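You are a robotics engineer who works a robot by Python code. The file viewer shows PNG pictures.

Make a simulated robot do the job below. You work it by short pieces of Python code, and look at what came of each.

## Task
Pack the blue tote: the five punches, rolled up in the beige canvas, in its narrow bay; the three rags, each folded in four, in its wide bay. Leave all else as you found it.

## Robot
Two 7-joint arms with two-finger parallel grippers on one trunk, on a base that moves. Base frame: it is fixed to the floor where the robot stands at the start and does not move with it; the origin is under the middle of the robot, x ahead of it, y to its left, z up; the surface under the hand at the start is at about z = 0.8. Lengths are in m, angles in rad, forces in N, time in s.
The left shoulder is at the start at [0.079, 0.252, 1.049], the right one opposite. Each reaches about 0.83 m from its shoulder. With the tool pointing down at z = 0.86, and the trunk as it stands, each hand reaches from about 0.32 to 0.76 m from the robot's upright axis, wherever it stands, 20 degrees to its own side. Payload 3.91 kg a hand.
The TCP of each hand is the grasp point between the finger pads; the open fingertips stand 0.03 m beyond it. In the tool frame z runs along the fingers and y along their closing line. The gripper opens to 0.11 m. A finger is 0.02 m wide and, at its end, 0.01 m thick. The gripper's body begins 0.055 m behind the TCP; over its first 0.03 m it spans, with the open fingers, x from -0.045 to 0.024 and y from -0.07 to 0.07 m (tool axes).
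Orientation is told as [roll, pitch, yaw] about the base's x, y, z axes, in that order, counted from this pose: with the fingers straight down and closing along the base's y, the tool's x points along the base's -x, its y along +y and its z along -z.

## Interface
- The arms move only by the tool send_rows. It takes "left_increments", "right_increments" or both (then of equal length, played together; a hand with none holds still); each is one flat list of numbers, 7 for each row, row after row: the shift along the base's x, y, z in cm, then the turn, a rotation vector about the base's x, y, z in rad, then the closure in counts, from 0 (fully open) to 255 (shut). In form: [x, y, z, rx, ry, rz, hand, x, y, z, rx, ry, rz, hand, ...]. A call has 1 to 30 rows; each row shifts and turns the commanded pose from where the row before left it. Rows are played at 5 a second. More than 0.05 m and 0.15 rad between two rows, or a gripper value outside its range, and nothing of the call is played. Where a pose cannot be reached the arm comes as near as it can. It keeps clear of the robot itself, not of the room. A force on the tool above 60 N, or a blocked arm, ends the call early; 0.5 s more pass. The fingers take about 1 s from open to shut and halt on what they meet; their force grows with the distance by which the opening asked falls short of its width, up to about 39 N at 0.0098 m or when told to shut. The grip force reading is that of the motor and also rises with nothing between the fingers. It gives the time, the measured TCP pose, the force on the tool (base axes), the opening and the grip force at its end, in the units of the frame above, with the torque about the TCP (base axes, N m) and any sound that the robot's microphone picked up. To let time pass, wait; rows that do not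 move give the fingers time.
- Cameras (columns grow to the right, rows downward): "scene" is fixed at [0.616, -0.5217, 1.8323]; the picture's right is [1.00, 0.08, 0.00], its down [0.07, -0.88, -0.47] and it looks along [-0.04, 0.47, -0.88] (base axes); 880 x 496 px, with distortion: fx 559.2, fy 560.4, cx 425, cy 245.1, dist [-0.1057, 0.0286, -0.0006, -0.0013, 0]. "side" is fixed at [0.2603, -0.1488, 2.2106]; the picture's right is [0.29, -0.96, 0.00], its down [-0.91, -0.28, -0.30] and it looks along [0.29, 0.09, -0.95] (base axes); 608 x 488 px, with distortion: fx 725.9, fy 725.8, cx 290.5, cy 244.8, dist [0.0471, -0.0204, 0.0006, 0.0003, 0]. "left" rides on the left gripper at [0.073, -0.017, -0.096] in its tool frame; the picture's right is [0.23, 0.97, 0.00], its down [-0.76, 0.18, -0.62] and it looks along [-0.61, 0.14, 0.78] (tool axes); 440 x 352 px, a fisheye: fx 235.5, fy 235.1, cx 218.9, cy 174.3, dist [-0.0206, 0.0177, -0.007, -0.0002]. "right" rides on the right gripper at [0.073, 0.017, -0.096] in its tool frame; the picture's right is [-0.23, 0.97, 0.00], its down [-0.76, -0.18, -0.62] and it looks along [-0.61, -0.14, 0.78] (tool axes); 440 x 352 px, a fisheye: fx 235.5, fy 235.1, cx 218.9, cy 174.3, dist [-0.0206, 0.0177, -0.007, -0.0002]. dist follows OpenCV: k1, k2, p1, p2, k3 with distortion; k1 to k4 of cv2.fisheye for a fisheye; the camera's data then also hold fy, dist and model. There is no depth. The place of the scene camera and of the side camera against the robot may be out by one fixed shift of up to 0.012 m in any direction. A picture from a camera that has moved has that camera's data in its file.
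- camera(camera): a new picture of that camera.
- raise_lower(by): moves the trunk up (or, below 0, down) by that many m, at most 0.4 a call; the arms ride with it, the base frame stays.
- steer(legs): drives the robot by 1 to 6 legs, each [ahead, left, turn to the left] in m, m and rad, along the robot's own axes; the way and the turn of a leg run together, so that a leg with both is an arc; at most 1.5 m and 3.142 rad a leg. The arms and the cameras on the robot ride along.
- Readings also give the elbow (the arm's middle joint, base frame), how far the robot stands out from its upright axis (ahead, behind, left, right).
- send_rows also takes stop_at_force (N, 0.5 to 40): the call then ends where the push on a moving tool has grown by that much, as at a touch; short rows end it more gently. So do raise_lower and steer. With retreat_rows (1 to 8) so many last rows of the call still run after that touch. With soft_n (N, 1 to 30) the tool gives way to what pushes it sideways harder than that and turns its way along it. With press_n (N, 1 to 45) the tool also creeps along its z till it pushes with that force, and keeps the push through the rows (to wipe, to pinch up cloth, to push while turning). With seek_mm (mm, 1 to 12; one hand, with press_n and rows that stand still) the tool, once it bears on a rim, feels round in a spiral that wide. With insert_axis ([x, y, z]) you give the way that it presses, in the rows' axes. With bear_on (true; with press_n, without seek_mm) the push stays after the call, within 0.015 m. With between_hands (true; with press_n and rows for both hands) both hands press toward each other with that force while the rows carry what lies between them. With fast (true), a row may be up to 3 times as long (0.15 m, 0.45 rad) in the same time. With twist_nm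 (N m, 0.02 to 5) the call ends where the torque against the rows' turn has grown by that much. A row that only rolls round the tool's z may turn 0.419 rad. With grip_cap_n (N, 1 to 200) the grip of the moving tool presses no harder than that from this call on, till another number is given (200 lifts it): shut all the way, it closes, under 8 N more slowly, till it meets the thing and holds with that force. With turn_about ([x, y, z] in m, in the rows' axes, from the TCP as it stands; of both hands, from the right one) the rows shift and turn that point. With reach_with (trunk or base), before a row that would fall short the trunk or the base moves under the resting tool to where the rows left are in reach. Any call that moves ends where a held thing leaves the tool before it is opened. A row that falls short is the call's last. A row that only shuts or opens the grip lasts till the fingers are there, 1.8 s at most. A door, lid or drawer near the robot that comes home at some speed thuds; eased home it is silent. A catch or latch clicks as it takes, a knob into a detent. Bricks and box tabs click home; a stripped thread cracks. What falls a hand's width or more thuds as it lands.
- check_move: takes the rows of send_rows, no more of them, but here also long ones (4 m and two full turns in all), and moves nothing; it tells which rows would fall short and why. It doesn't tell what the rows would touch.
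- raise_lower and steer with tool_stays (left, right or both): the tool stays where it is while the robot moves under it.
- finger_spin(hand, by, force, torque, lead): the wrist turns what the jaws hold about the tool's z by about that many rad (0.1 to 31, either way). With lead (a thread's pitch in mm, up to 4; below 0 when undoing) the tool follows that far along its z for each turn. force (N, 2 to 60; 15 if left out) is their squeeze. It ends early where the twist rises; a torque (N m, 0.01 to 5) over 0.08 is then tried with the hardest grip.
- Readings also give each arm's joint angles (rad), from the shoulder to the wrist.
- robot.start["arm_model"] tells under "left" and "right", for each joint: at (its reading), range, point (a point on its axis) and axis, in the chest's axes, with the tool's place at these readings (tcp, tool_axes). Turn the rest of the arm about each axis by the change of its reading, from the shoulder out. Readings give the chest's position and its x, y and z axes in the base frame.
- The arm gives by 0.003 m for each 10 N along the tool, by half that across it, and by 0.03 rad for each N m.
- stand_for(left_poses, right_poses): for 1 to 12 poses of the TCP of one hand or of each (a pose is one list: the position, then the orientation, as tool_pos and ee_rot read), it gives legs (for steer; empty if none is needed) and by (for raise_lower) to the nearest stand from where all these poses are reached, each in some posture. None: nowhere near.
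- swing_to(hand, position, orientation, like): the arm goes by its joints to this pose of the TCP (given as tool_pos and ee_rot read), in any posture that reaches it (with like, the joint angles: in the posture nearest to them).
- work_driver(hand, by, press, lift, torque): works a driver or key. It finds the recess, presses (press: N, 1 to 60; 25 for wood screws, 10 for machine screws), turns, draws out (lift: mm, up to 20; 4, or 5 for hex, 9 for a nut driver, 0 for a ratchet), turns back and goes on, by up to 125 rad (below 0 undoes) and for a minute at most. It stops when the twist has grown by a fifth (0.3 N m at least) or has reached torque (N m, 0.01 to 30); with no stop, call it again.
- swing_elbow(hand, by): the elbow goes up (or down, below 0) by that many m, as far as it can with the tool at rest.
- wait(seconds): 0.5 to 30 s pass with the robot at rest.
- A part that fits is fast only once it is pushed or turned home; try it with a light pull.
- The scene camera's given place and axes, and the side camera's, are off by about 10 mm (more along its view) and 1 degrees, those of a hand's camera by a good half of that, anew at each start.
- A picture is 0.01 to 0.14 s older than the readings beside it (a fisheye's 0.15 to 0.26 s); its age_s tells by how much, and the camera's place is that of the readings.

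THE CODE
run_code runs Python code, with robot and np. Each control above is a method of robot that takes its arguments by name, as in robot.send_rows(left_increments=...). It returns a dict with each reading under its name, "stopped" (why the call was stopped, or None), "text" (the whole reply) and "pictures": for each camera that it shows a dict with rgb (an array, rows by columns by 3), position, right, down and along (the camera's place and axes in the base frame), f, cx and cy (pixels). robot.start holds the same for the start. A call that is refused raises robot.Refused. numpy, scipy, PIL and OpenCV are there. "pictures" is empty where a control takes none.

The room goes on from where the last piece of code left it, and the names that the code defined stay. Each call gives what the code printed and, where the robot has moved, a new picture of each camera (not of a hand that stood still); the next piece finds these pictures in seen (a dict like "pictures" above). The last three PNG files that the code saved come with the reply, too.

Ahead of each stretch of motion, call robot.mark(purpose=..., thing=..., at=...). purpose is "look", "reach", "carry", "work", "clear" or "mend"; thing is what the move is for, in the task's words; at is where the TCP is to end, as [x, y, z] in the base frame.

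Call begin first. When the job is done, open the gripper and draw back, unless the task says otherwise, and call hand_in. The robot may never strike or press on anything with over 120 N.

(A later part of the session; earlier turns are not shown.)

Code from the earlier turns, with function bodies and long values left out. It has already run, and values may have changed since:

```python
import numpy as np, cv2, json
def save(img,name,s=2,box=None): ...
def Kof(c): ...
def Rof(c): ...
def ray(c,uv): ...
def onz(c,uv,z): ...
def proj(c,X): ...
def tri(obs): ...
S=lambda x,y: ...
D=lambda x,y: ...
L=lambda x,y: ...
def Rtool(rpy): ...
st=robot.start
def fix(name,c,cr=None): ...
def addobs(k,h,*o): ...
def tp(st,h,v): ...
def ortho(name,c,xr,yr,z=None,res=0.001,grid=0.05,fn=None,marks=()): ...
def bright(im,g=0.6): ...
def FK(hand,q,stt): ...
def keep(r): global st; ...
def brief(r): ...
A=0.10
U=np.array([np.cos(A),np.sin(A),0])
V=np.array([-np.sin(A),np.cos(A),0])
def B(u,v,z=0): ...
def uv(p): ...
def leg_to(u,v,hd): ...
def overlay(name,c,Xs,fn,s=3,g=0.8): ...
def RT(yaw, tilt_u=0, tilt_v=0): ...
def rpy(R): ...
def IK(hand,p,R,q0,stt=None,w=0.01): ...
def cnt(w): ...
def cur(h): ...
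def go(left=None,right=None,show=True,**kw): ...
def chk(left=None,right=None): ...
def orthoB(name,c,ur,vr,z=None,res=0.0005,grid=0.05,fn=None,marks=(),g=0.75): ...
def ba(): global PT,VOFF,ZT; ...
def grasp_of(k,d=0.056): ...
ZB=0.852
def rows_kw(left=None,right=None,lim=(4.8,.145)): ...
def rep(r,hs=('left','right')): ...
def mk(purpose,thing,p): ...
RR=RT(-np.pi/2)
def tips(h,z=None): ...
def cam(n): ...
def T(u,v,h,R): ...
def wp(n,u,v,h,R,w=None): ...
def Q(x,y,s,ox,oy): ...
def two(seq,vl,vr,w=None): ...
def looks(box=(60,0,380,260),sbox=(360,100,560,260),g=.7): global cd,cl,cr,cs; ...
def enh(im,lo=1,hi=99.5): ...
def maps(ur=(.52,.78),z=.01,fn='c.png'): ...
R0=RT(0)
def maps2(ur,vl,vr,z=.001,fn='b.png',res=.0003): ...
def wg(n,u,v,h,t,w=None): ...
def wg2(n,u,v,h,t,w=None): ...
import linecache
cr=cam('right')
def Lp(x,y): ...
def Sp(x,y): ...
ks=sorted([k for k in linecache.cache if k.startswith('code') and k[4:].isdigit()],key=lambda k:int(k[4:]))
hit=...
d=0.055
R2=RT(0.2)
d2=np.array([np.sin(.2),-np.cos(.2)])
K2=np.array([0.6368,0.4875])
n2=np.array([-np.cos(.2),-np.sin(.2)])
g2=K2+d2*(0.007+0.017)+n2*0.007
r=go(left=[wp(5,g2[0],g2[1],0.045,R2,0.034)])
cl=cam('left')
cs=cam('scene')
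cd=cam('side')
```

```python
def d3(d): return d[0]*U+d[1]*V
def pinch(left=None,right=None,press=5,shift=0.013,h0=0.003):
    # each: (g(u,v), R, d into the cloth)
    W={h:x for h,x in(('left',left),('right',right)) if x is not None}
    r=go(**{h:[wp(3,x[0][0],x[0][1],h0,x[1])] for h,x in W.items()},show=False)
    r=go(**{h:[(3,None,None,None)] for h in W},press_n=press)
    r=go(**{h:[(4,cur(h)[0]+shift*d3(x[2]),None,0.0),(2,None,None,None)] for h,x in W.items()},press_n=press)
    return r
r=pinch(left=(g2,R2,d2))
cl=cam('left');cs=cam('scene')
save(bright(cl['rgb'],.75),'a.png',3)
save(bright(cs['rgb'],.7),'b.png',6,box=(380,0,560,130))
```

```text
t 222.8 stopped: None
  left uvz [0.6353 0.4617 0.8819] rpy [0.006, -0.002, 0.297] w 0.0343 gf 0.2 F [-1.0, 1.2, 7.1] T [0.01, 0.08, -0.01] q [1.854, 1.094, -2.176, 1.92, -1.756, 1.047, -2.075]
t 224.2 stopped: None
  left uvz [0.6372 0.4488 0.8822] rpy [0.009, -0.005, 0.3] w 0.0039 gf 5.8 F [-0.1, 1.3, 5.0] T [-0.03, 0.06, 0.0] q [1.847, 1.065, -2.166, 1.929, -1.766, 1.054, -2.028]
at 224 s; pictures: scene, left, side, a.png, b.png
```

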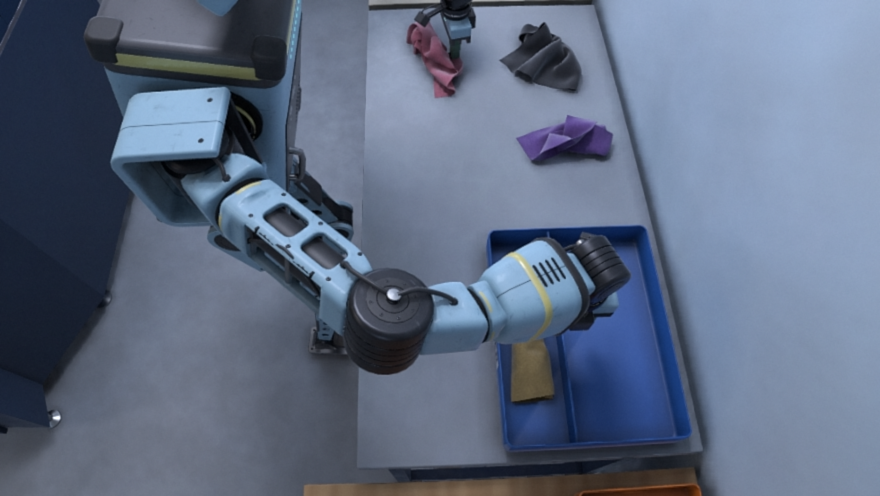

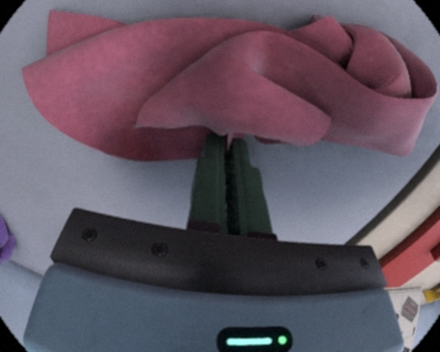

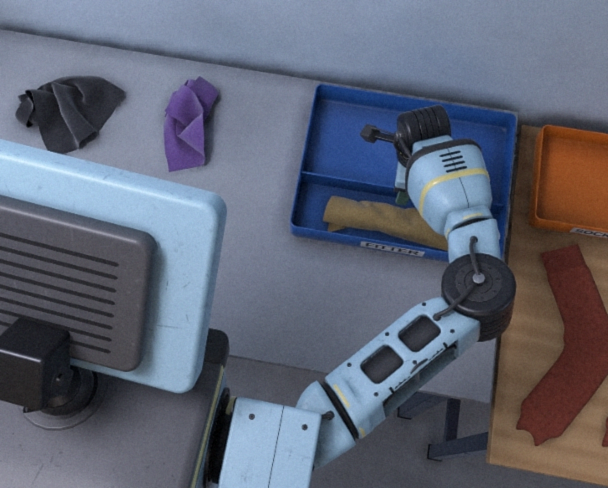

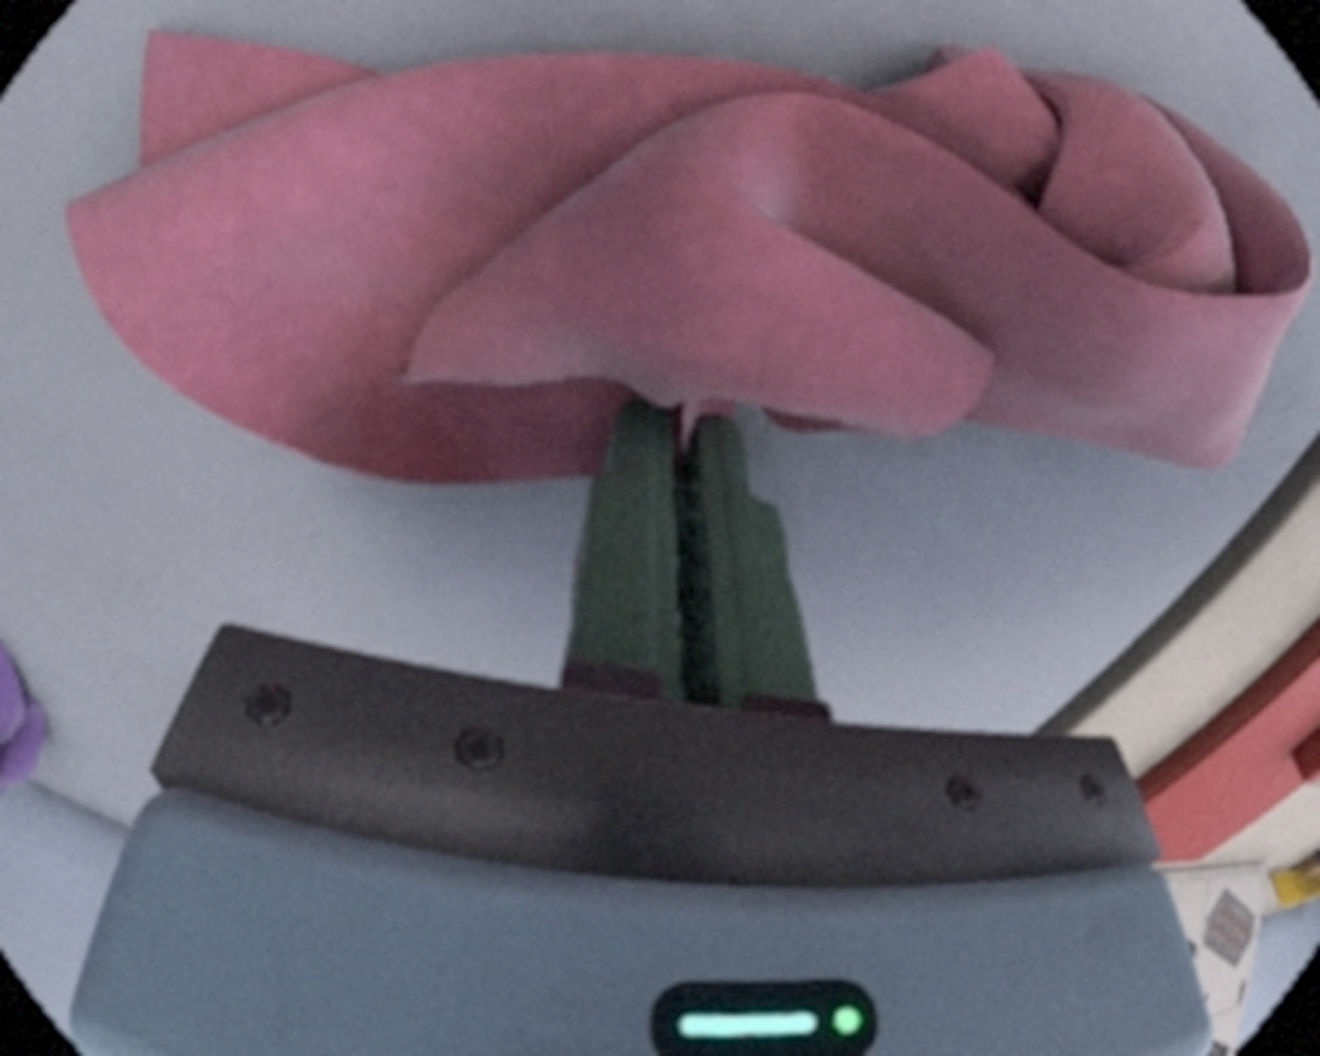

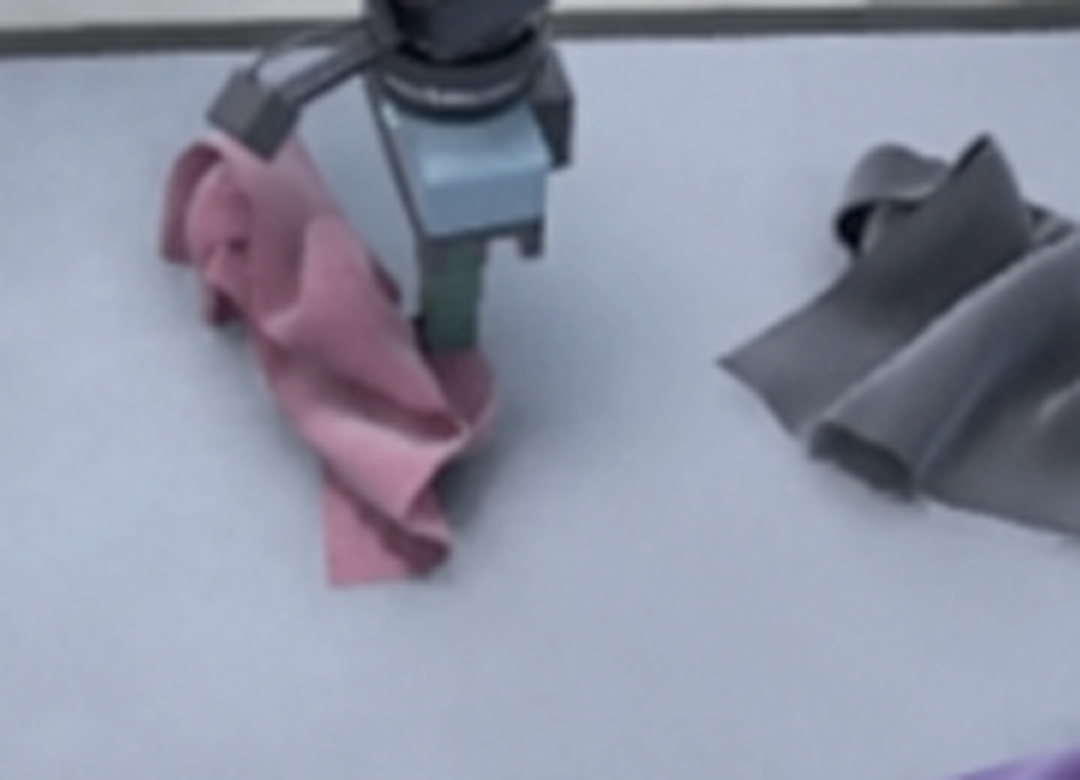

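```python
mk('work','the pink rag',T(0.705,0.45,0.14,R2))
r=go(left=[wp(2,0.642,0.449,0.025,R2),wp(5,0.705,0.450,0.14,R2)])
def view(sbox=(380,0,640,240),s=5,hands=('left',),g=.72):
    global cl,cr,cs,cd
    cl=cam('left');cr=cam('right');cs=cam('scene');cd=cam('side')
    save(bright(cs['rgb'],g),'c.png',s,box=sbox)
    for h,f in zip(hands,('a.png','b.png')): save(bright({'left':cl,'right':cr}[h]['rgb'],.78),f,3,box=(0,0,440,270))
view()
```

```text
t 226.0 stopped: None
  left uvz [0.7047 0.4499 1.0209] rpy [0.0, 0.002, 0.3] w 0.0023 gf 39.1 F [0.0, 0.3, -0.5] T [-0.02, 0.02, 0.0] q [2.07, 1.021, -2.012, 1.789, -1.473, 1.339, -2.215]
at 226 s; pictures: scene, left, side, c.png, a.png
```

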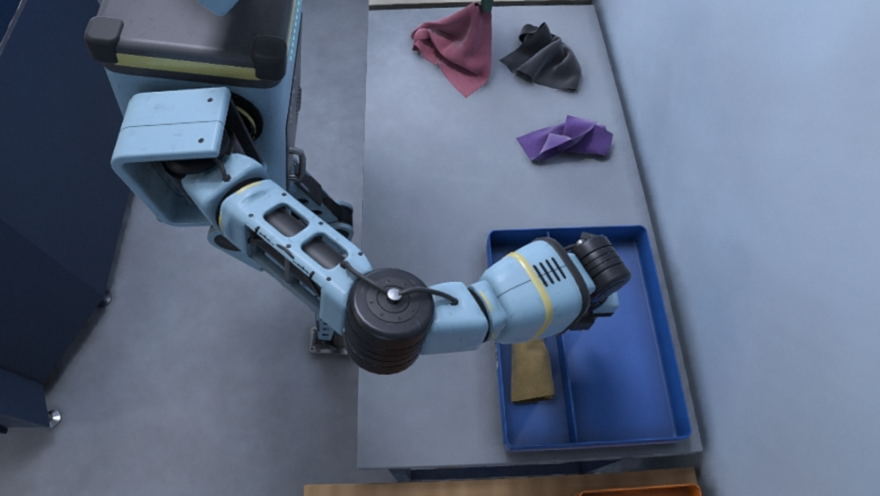

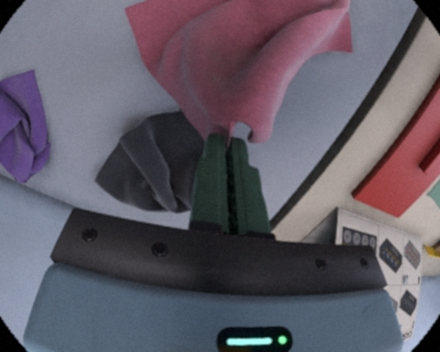

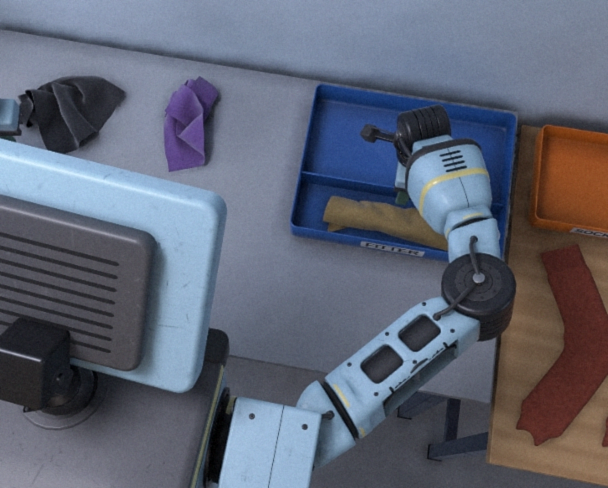

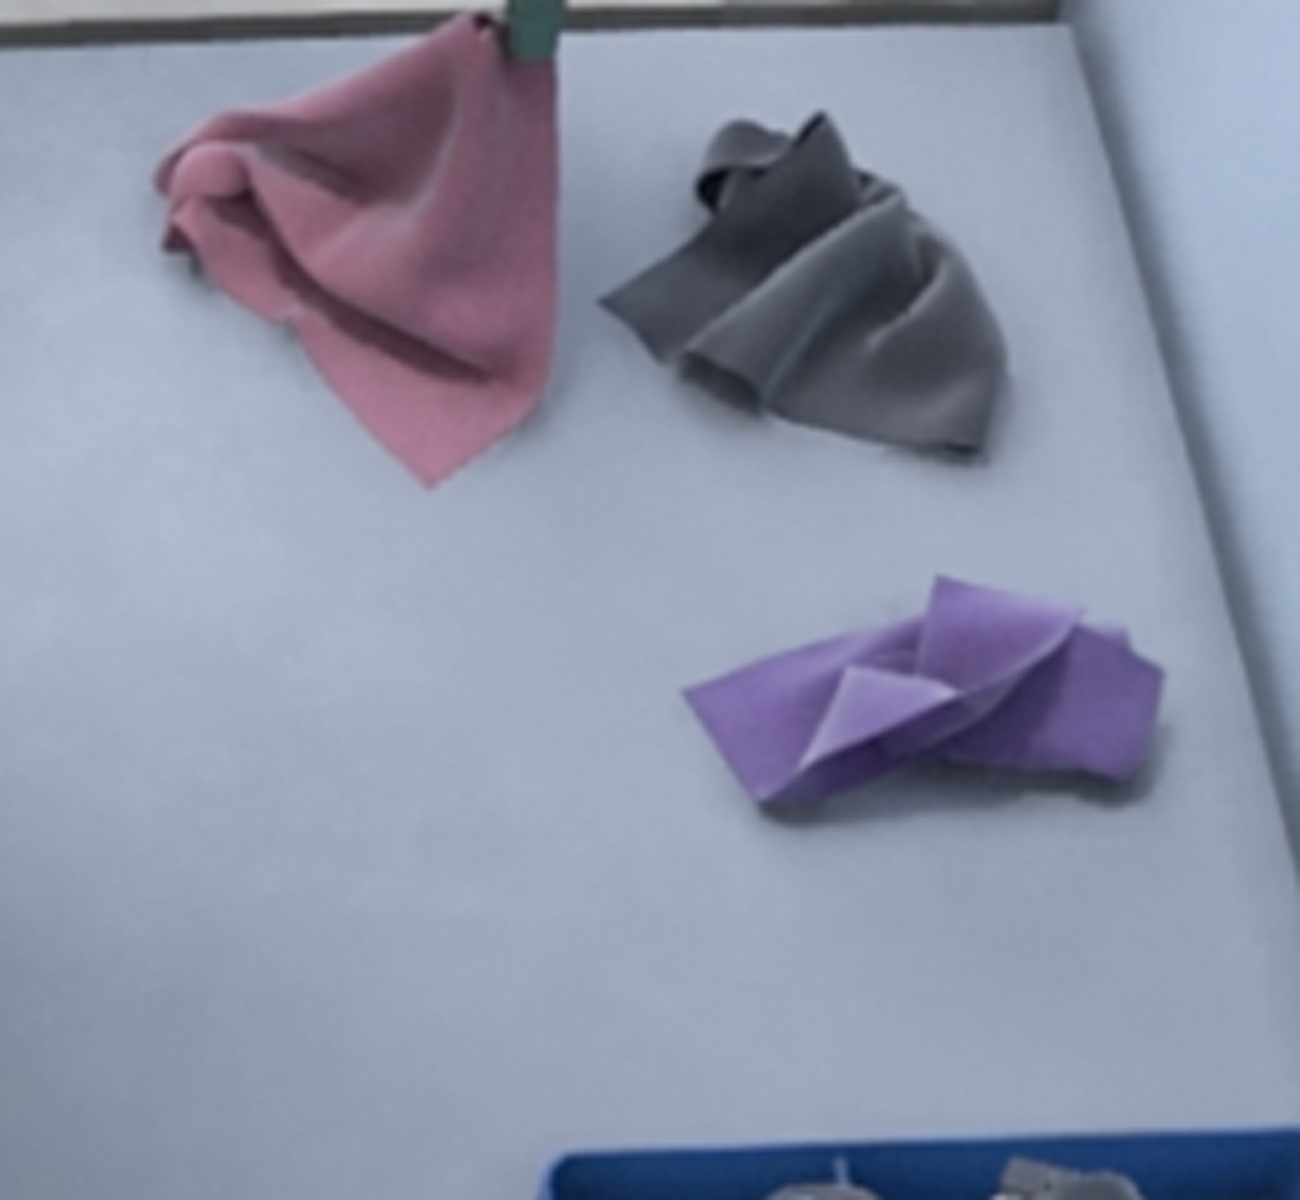

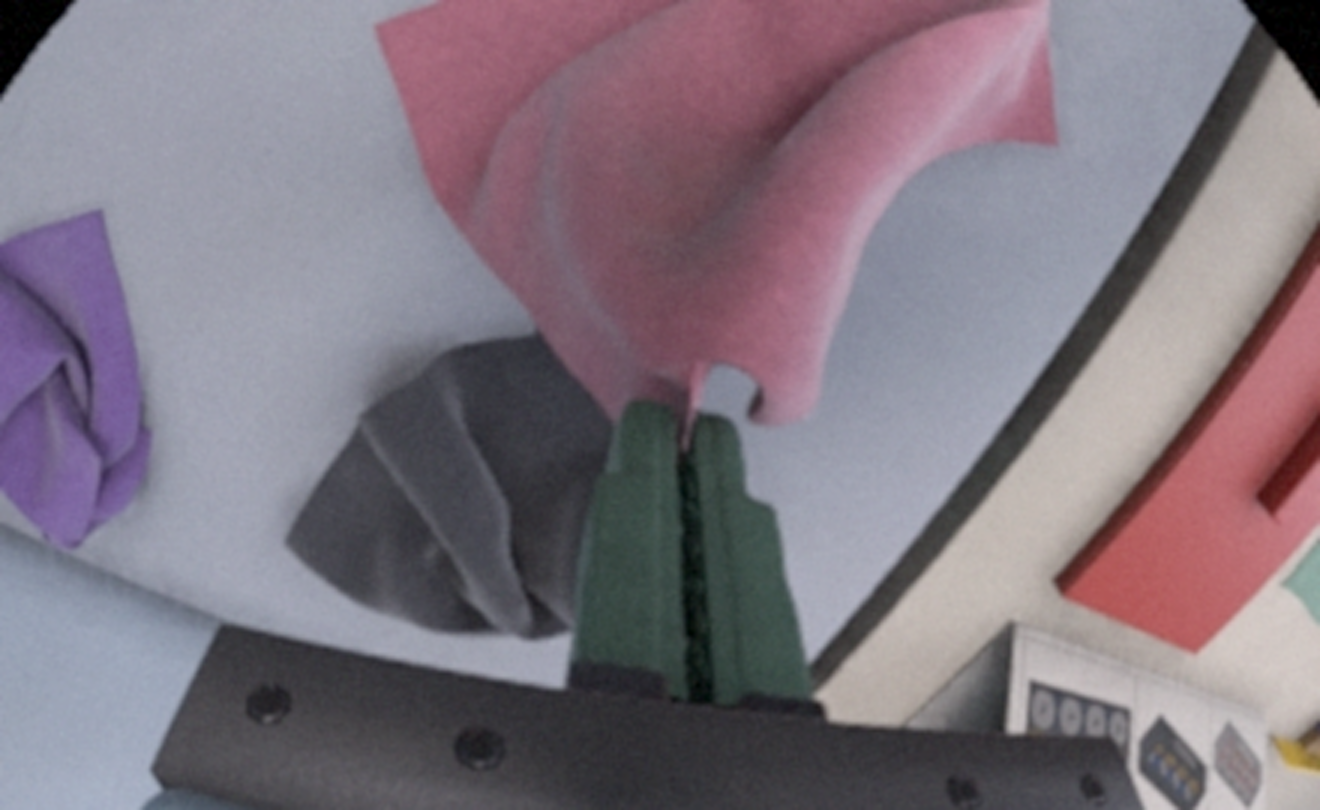

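```python
def SP(x,y,s,box): return np.array([(x+.5)/s-.5+box[0],(y+.5)/s-.5+box[1]])
sb=(380,0)
def t3(*obs):
    X,e=tri([(fix(n,c),p) for n,c,p in obs]); return uv(X).round(4),np.abs(e).max()
print(t3(('left',cl,SP(375,27,3,(0,0))),('scene',cs,SP(430,490,5,sb))))
print(t3(('left',cl,SP(437,200,3,(0,0))),('scene',cs,SP(540,400,5,sb))))
print('K3',uv(onz(fix('left',cl),SP(1058,143,3,(0,0)),0.85)))
orthoB('scene',cs,(0.52,0.76),(0.28,0.56),z=0.849,res=0.0003,grid=0.02,fn='b.png')
orthoB('left',cl,(0.52,0.76),(0.28,0.56),z=0.851,res=0.0003,grid=0.02,fn='a.png')
```

```text
(array([0.6583, 0.3115, 0.8488]), np.float64(0.3))
(array([0.7143, 0.3598, 0.8571]), np.float64(0.6))
K3 [0.5854 0.5685 0.85  ]
at 226 s; pictures: b.png, a.png
```

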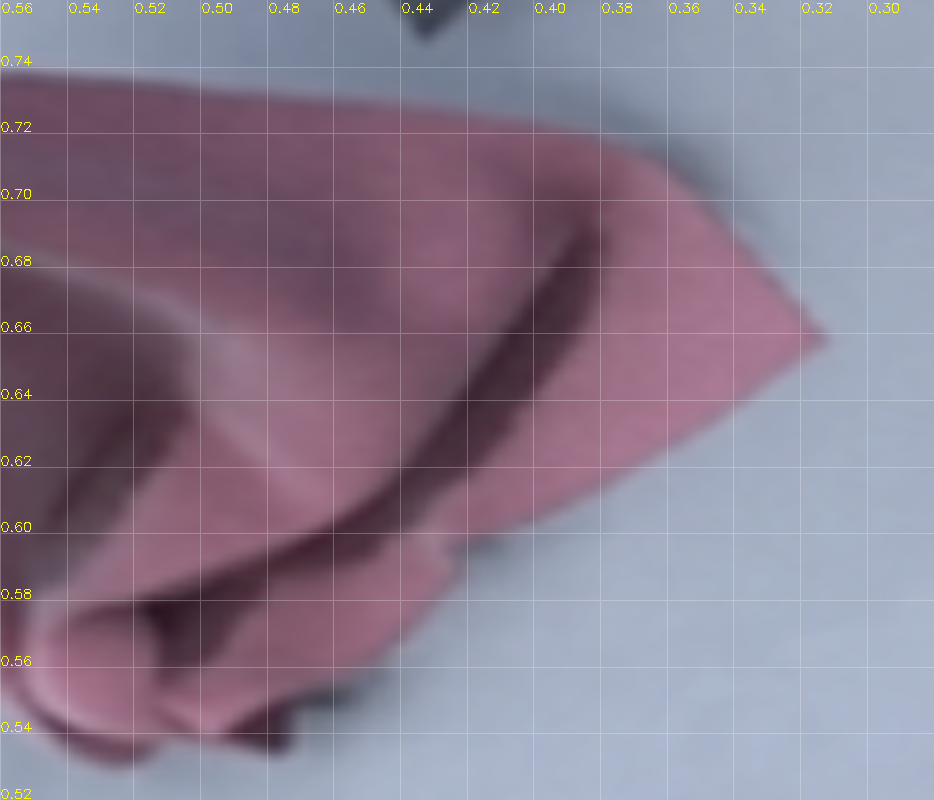

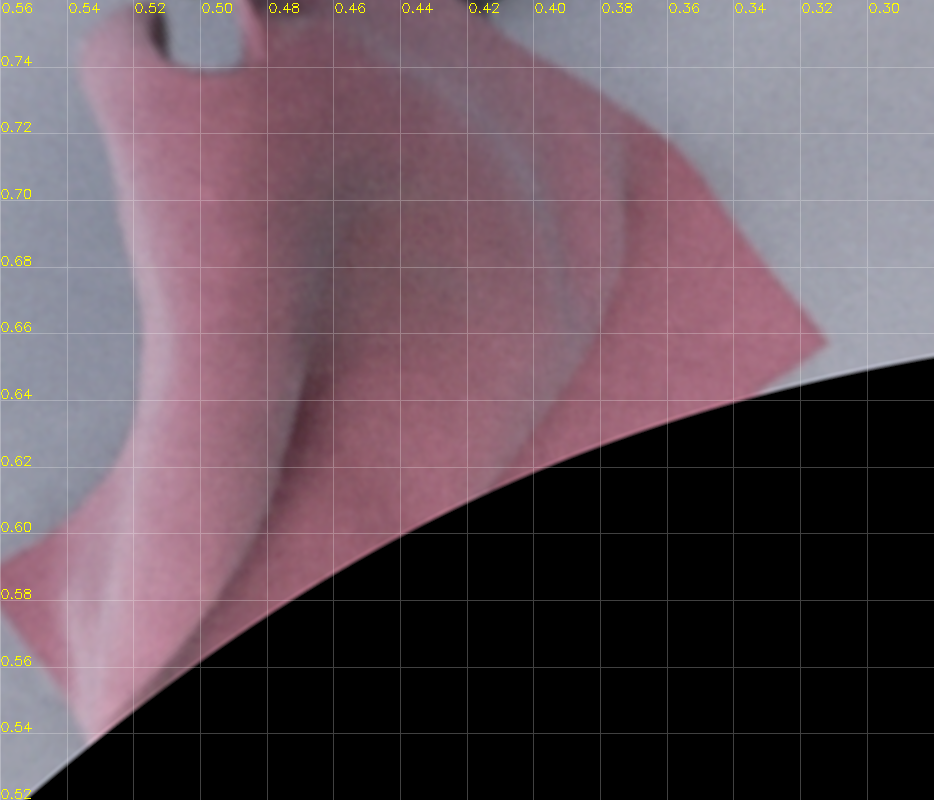

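```python
K1=np.array([0.658,0.3115]); d1=np.array([0.76,0.65]); d1/=np.linalg.norm(d1); n1=np.array([-d1[1],d1[0]])
y1=-np.arctan2(d1[0],d1[1]); R1=RT(y1); g1=K1+d1*.024+n1*.007; print(g1,y1)
for du,dv in [(0,0),(0.02,0.035)]:
    print(du,dv)
    chk(left=[wp(6,0.705-du,0.45-dv,0.14,R2)],right=[wp(6,0.70-du,0.0-dv,0.12,RT(-1.1)),wp(8,g1[0]-du,g1[1]-dv,0.045,R1),wp(3,g1[0]-du,g1[1]-dv,0.002,R1),wp(2,g1[0]-du+.013*d1[0],g1[1]-dv+.013*d1[1],0.002,R1)])
for un in (0.52,0.49,0.46):
    print('near',un-0.244)
    chk(left=[wp(10,0.62,0.225,0.3,R0),wp(10,un,0.225,0.12,R0)],right=[wp(10,0.62,-0.015,0.3,R0),wp(10,un,-0.015,0.12,R0)])
```

```text
[0.6717 0.3324] -0.8632546529404174
0 0
right hand would fall short: row 14, 15, 16, 17, 21, 22 (row 14: the arm would meet the robot's body; short by 0.017 m and 0.017 rad; no clear posture reaches the last pose from here; it does with the base 0.071 m ahead and 0.071 to the left; it does with the tool turned by [0.524, 0.017, 0.0] rad about the base axes; with reach_with the robot looks for a place from which the rows are in reach)
0.02 0.035
right hand would fall short: row 16, 17, 20, 21, 22 (row 16: the arm would meet the robot's body; short by 0.021 m and 0.017 rad; no clear posture reaches the last pose from here; it does with the base 0.071 m ahead and 0.071 to the left; it does with the tool turned by [0.262, 0.0, 0.0] rad about the base axes; with reach_with the robot looks for a place from which the rows are in reach)
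near 0.276
every row is in reach
near 0.246
every row is in reach
near 0.21600000000000003
left hand would fall short: row 23, 24 (row 23: joint 4 at its end (1 is at the shoulder); short by 0.007 m and 0.0 rad; the last pose is in reach with the trunk moved by -0.4 m; with reach_with the robot looks for a place from which the rows are in reach)
right hand would fall short: row 23, 24 (row 23: joint 4 at its end (1 is at the shoulder); short by 0.012 m and 0.0 rad; no clear posture reaches the last pose from here; it does with the base -0.071 m ahead and 0.071 to the left; it does with the tool turned by [-0.262, -0.017, 0.0] rad about the base axes; with reach_with the robot looks for a place from which the rows are in reach)
at 227 s; pictures: scene, side
```

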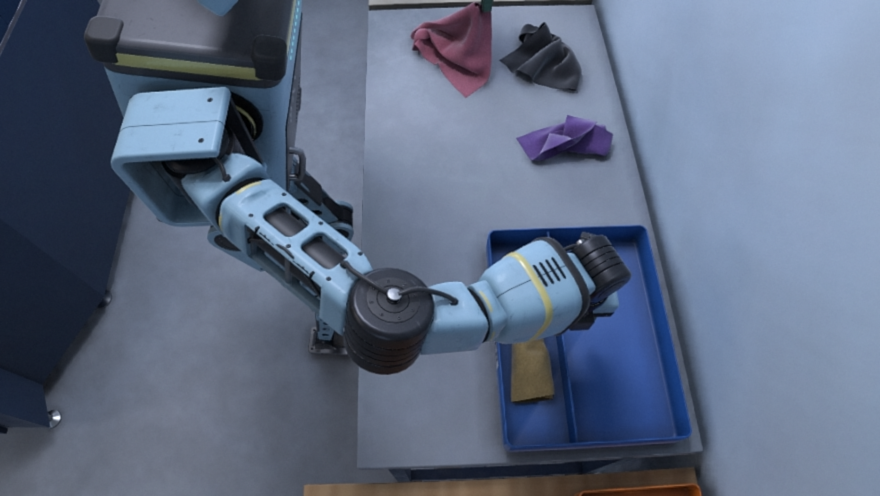

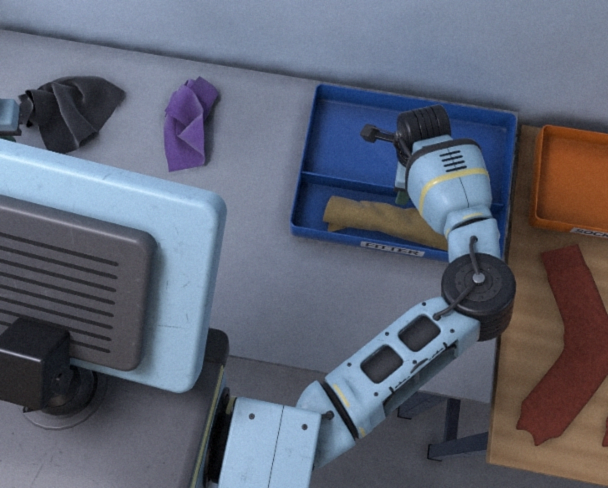

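```python
for du,dv in [(0.022,0.075),(0.022,0.10)]:
    print(du,dv)
    chk(left=[wp(6,0.705-du,0.45-dv,0.14,R2)],right=[wp(6,0.70-du,0.0-dv,0.12,RT(-1.1)),wp(8,g1[0]-du,g1[1]-dv,0.045,R1),wp(3,g1[0]-du,g1[1]-dv,0.002,R1),wp(2,g1[0]-du+.013*d1[0],g1[1]-dv+.013*d1[1],0.002,R1)])
    for vv in (-0.14,-0.39):
        chk(right=[wp(8,0.85-du,vv-dv,0.21,RT(-np.pi/2,0,-.5)),wp(6,0.955-du,vv-dv,0.15,RT(-np.pi/2,0,-.7)),wp(6,0.84-du,vv-dv,0.03,RT(-np.pi/2,0,-.4))])
```

```text
0.022 0.075
every row is in reach
every row is in reach
every row is in reach
0.022 0.1
every row is in reach
every row is in reach
every row is in reach
at 227 s; pictures: scene, side
```

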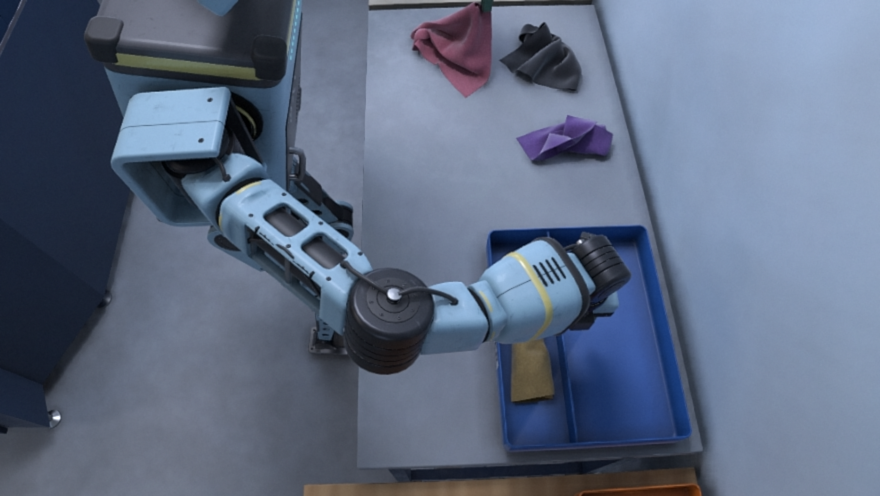

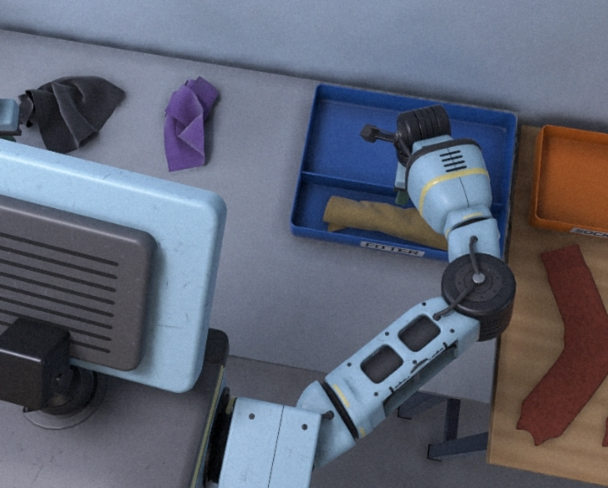

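```python
mk('reach','the pink rag',T(g1[0],g1[1],0.003,R1))
r=keep(robot.steer(legs=[leg_to(0.263,0.200,A)],tool_stays='left')); rep(r)
print(uv(np.r_[st['robot x, y, heading'][:2],0]),st['robot x, y, heading'])
pth=[wp(5,0.74,-0.02,0.11,RT(-1.25),0.045),wp(8,g1[0],g1[1]-.004,0.045,R1,0.034)]
chk(right=pth+[wp(3,g1[0],g1[1],0.002,R1)])
if r['stopped'] is None:
    r=go(right=pth)
view(hands=('right',))
orthoB('right',cr,(0.58,0.76),(0.25,0.45),z=ZB,res=0.0002,grid=0.02,fn='b.png',marks=[g1+d1*s*.017+n1*t*.01 for s in(-1,1) for t in(-1,1)]);
```

```text
t 229.4 stopped: None
  left uvz [0.7045 0.4508 1.0205] rpy [-0.005, -0.002, 0.298] w 0.0023 gf 38.9 F [-0.1, 0.4, -0.4] T [-0.04, 0.0, 0.0] q [2.059, 0.85, -1.99, 1.906, -1.477, 1.302, -1.941]
  right uvz [ 0.8124 -0.1791  0.9656] rpy [-0.007, 0.003, -1.462] w 0.0624 gf 0.1 F [-0.1, -0.1, 0.0] T [0.01, 0.0, 0.01] q [1.834, 0.836, -1.895, 1.285, -1.454, 1.299, -1.147]
[0.2664 0.2033 0.    ] [0.2448, 0.2289, 0.102]
every row is in reach
t 232.8 stopped: None
  right uvz [0.6718 0.3281 0.9268] rpy [-0.002, 0.005, -0.766] w 0.0356 gf 0.1 F [-0.3, 0.3, -0.1] T [-0.05, -0.02, 0.01] q [1.707, -0.175, -1.845, 1.258, -1.574, 1.297, -0.827]
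at 233 s; pictures: scene, right, side, c.png, a.png, b.png
```

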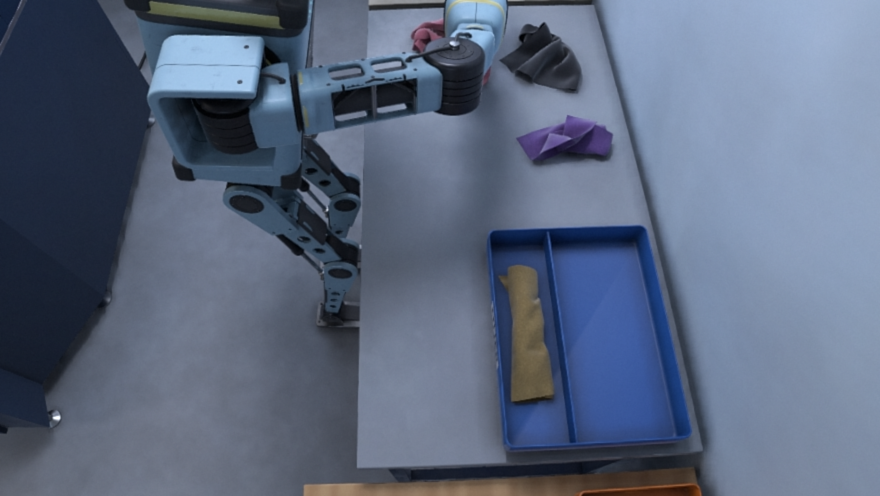

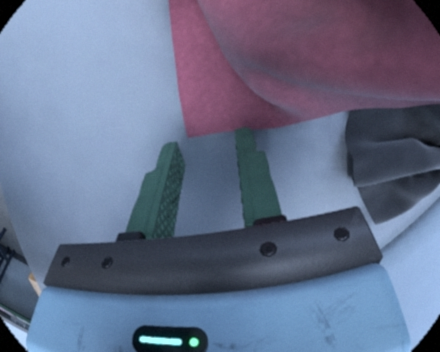

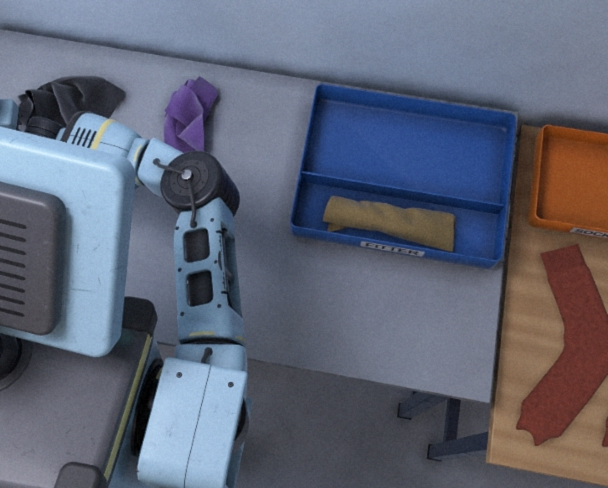

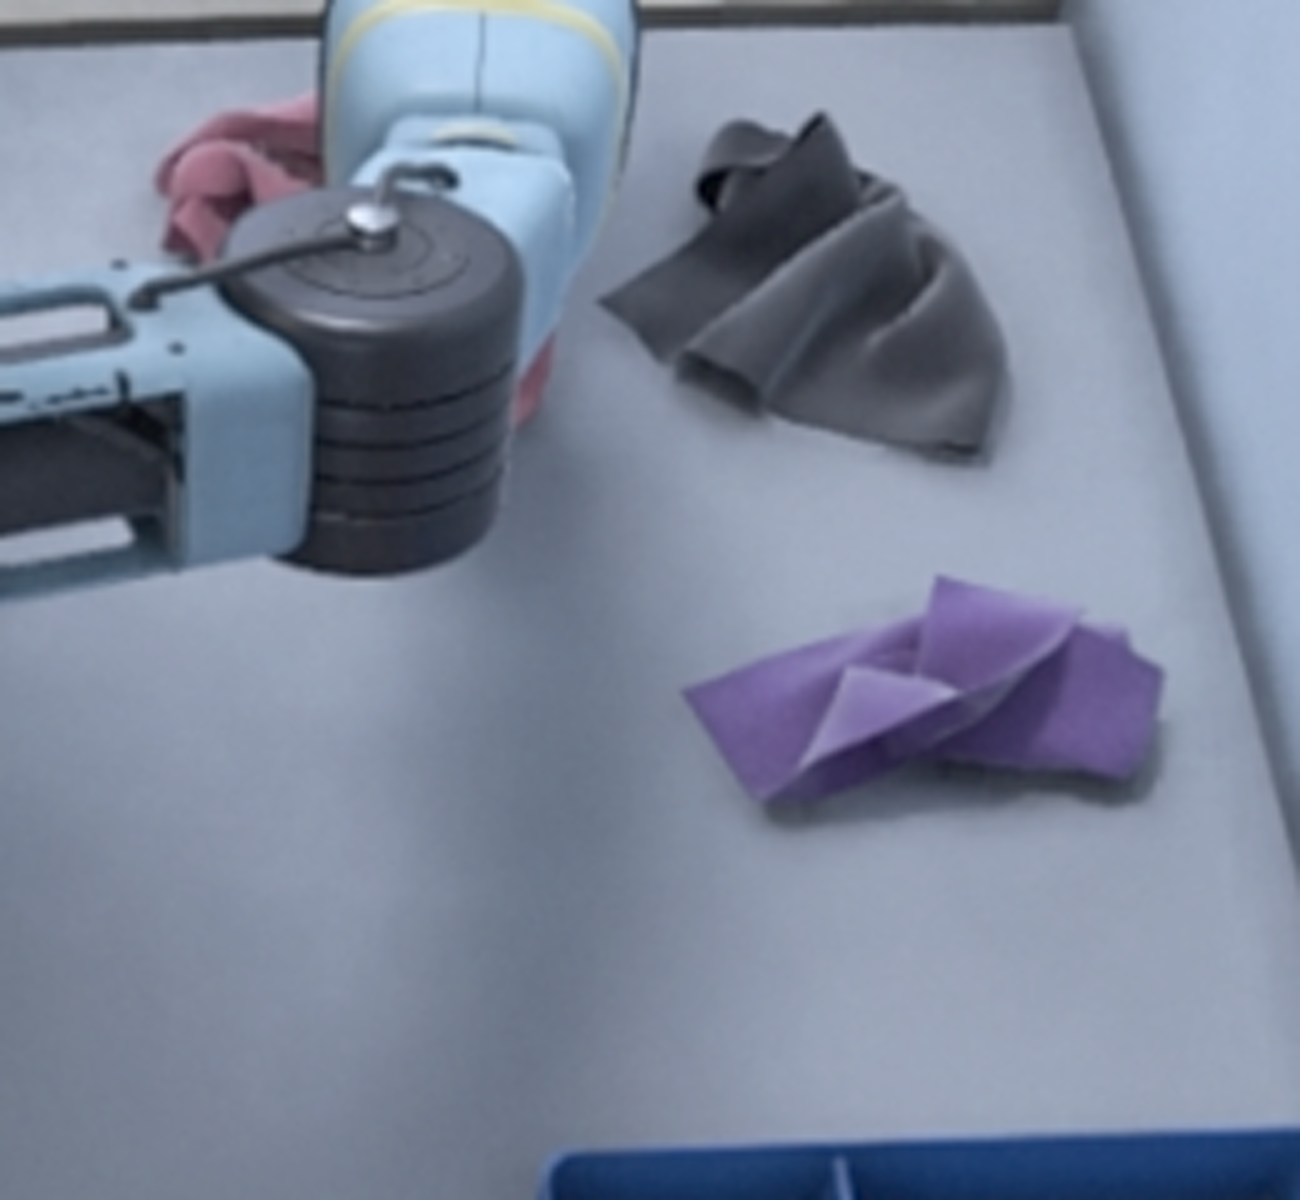

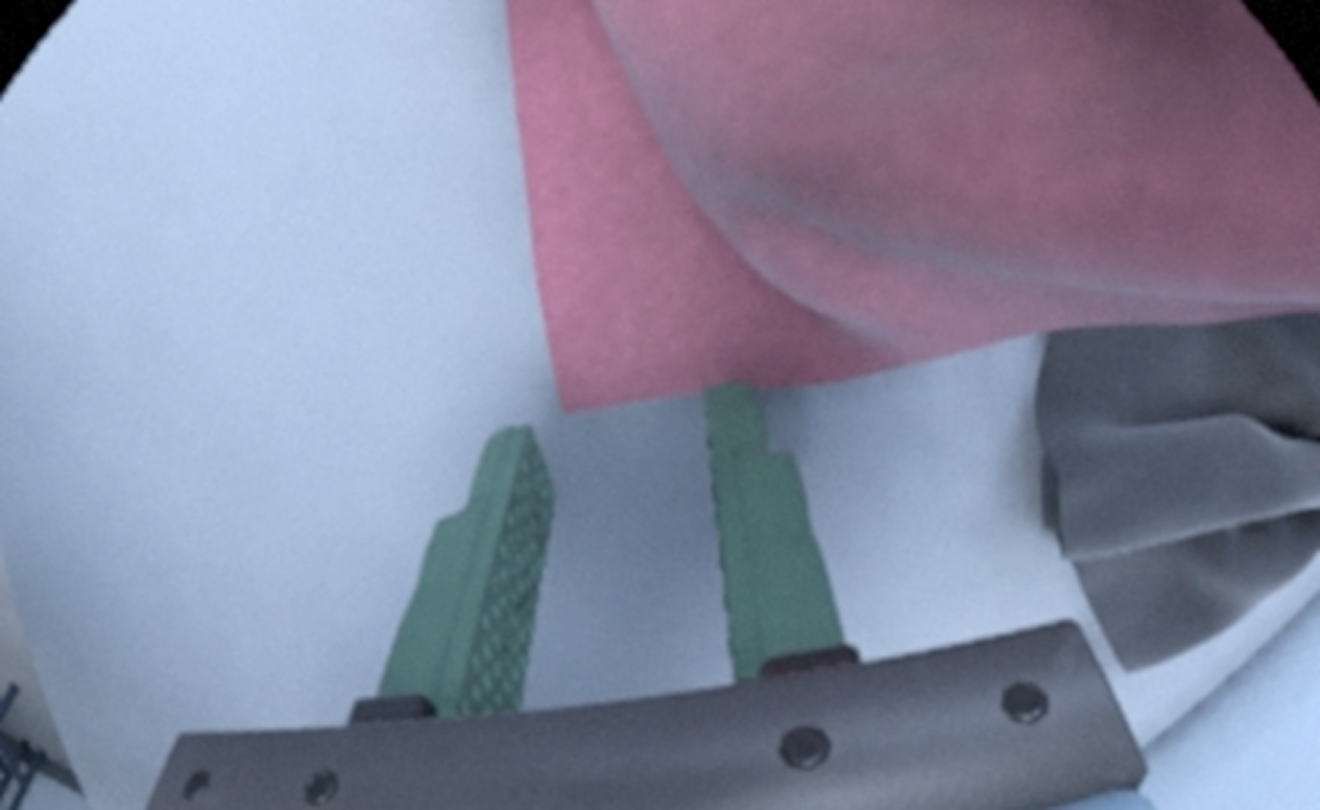

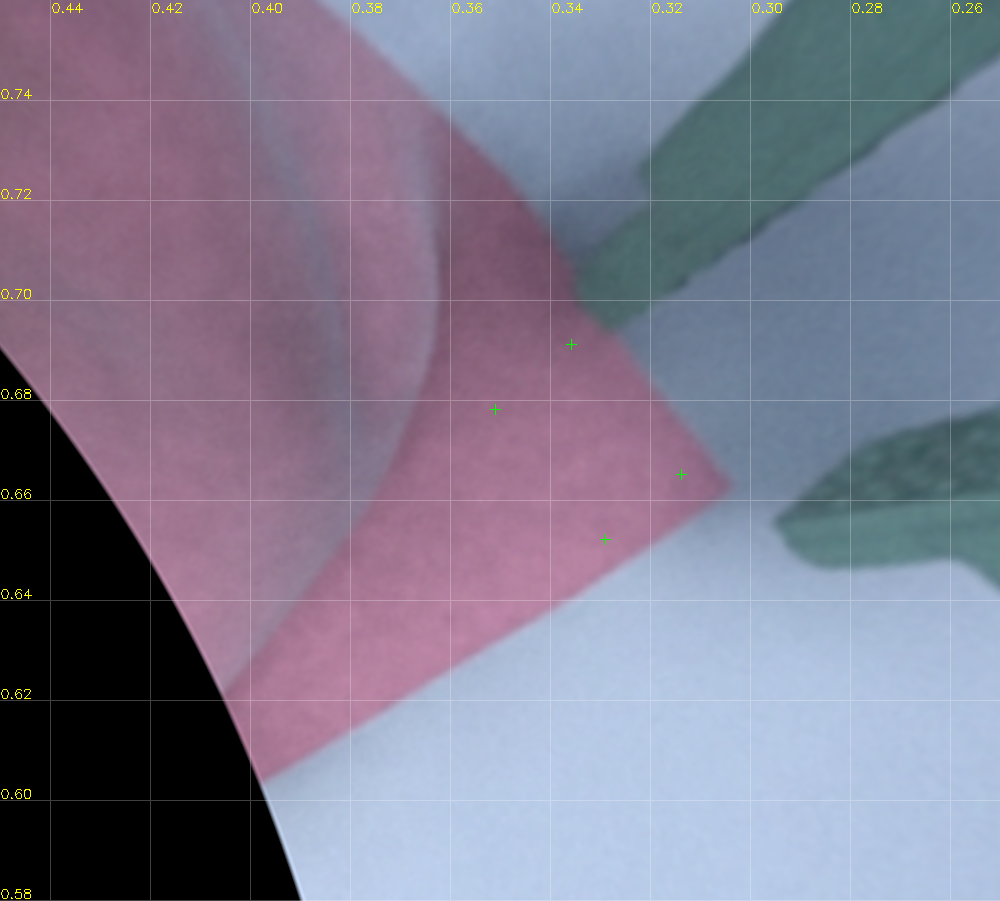

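```python
K1=np.array([0.663,0.3035]); g1=K1+d1*.0245+n1*.007
r=pinch(right=(g1,R1,d1))
view(hands=('right','left'))
```

```text
t 234.9 stopped: None
  right uvz [0.6771 0.3255 0.8836] rpy [0.002, -0.007, -0.766] w 0.0346 gf 0.0 F [-0.3, -0.6, 5.1] T [0.01, -0.02, 0.01] q [1.632, -0.197, -1.895, 1.176, -1.62, 1.243, -0.86]
t 241.1 stopped: None
  right uvz [0.6869 0.3334 0.8838] rpy [0.003, -0.004, -0.759] w 0.0 gf 1.8 F [-1.0, -0.9, 4.8] T [0.01, -0.02, 0.01] q [1.621, -0.229, -1.887, 1.1, -1.607, 1.248, -0.915]
at 241 s; pictures: scene, right, side, c.png, a.png, b.png
```

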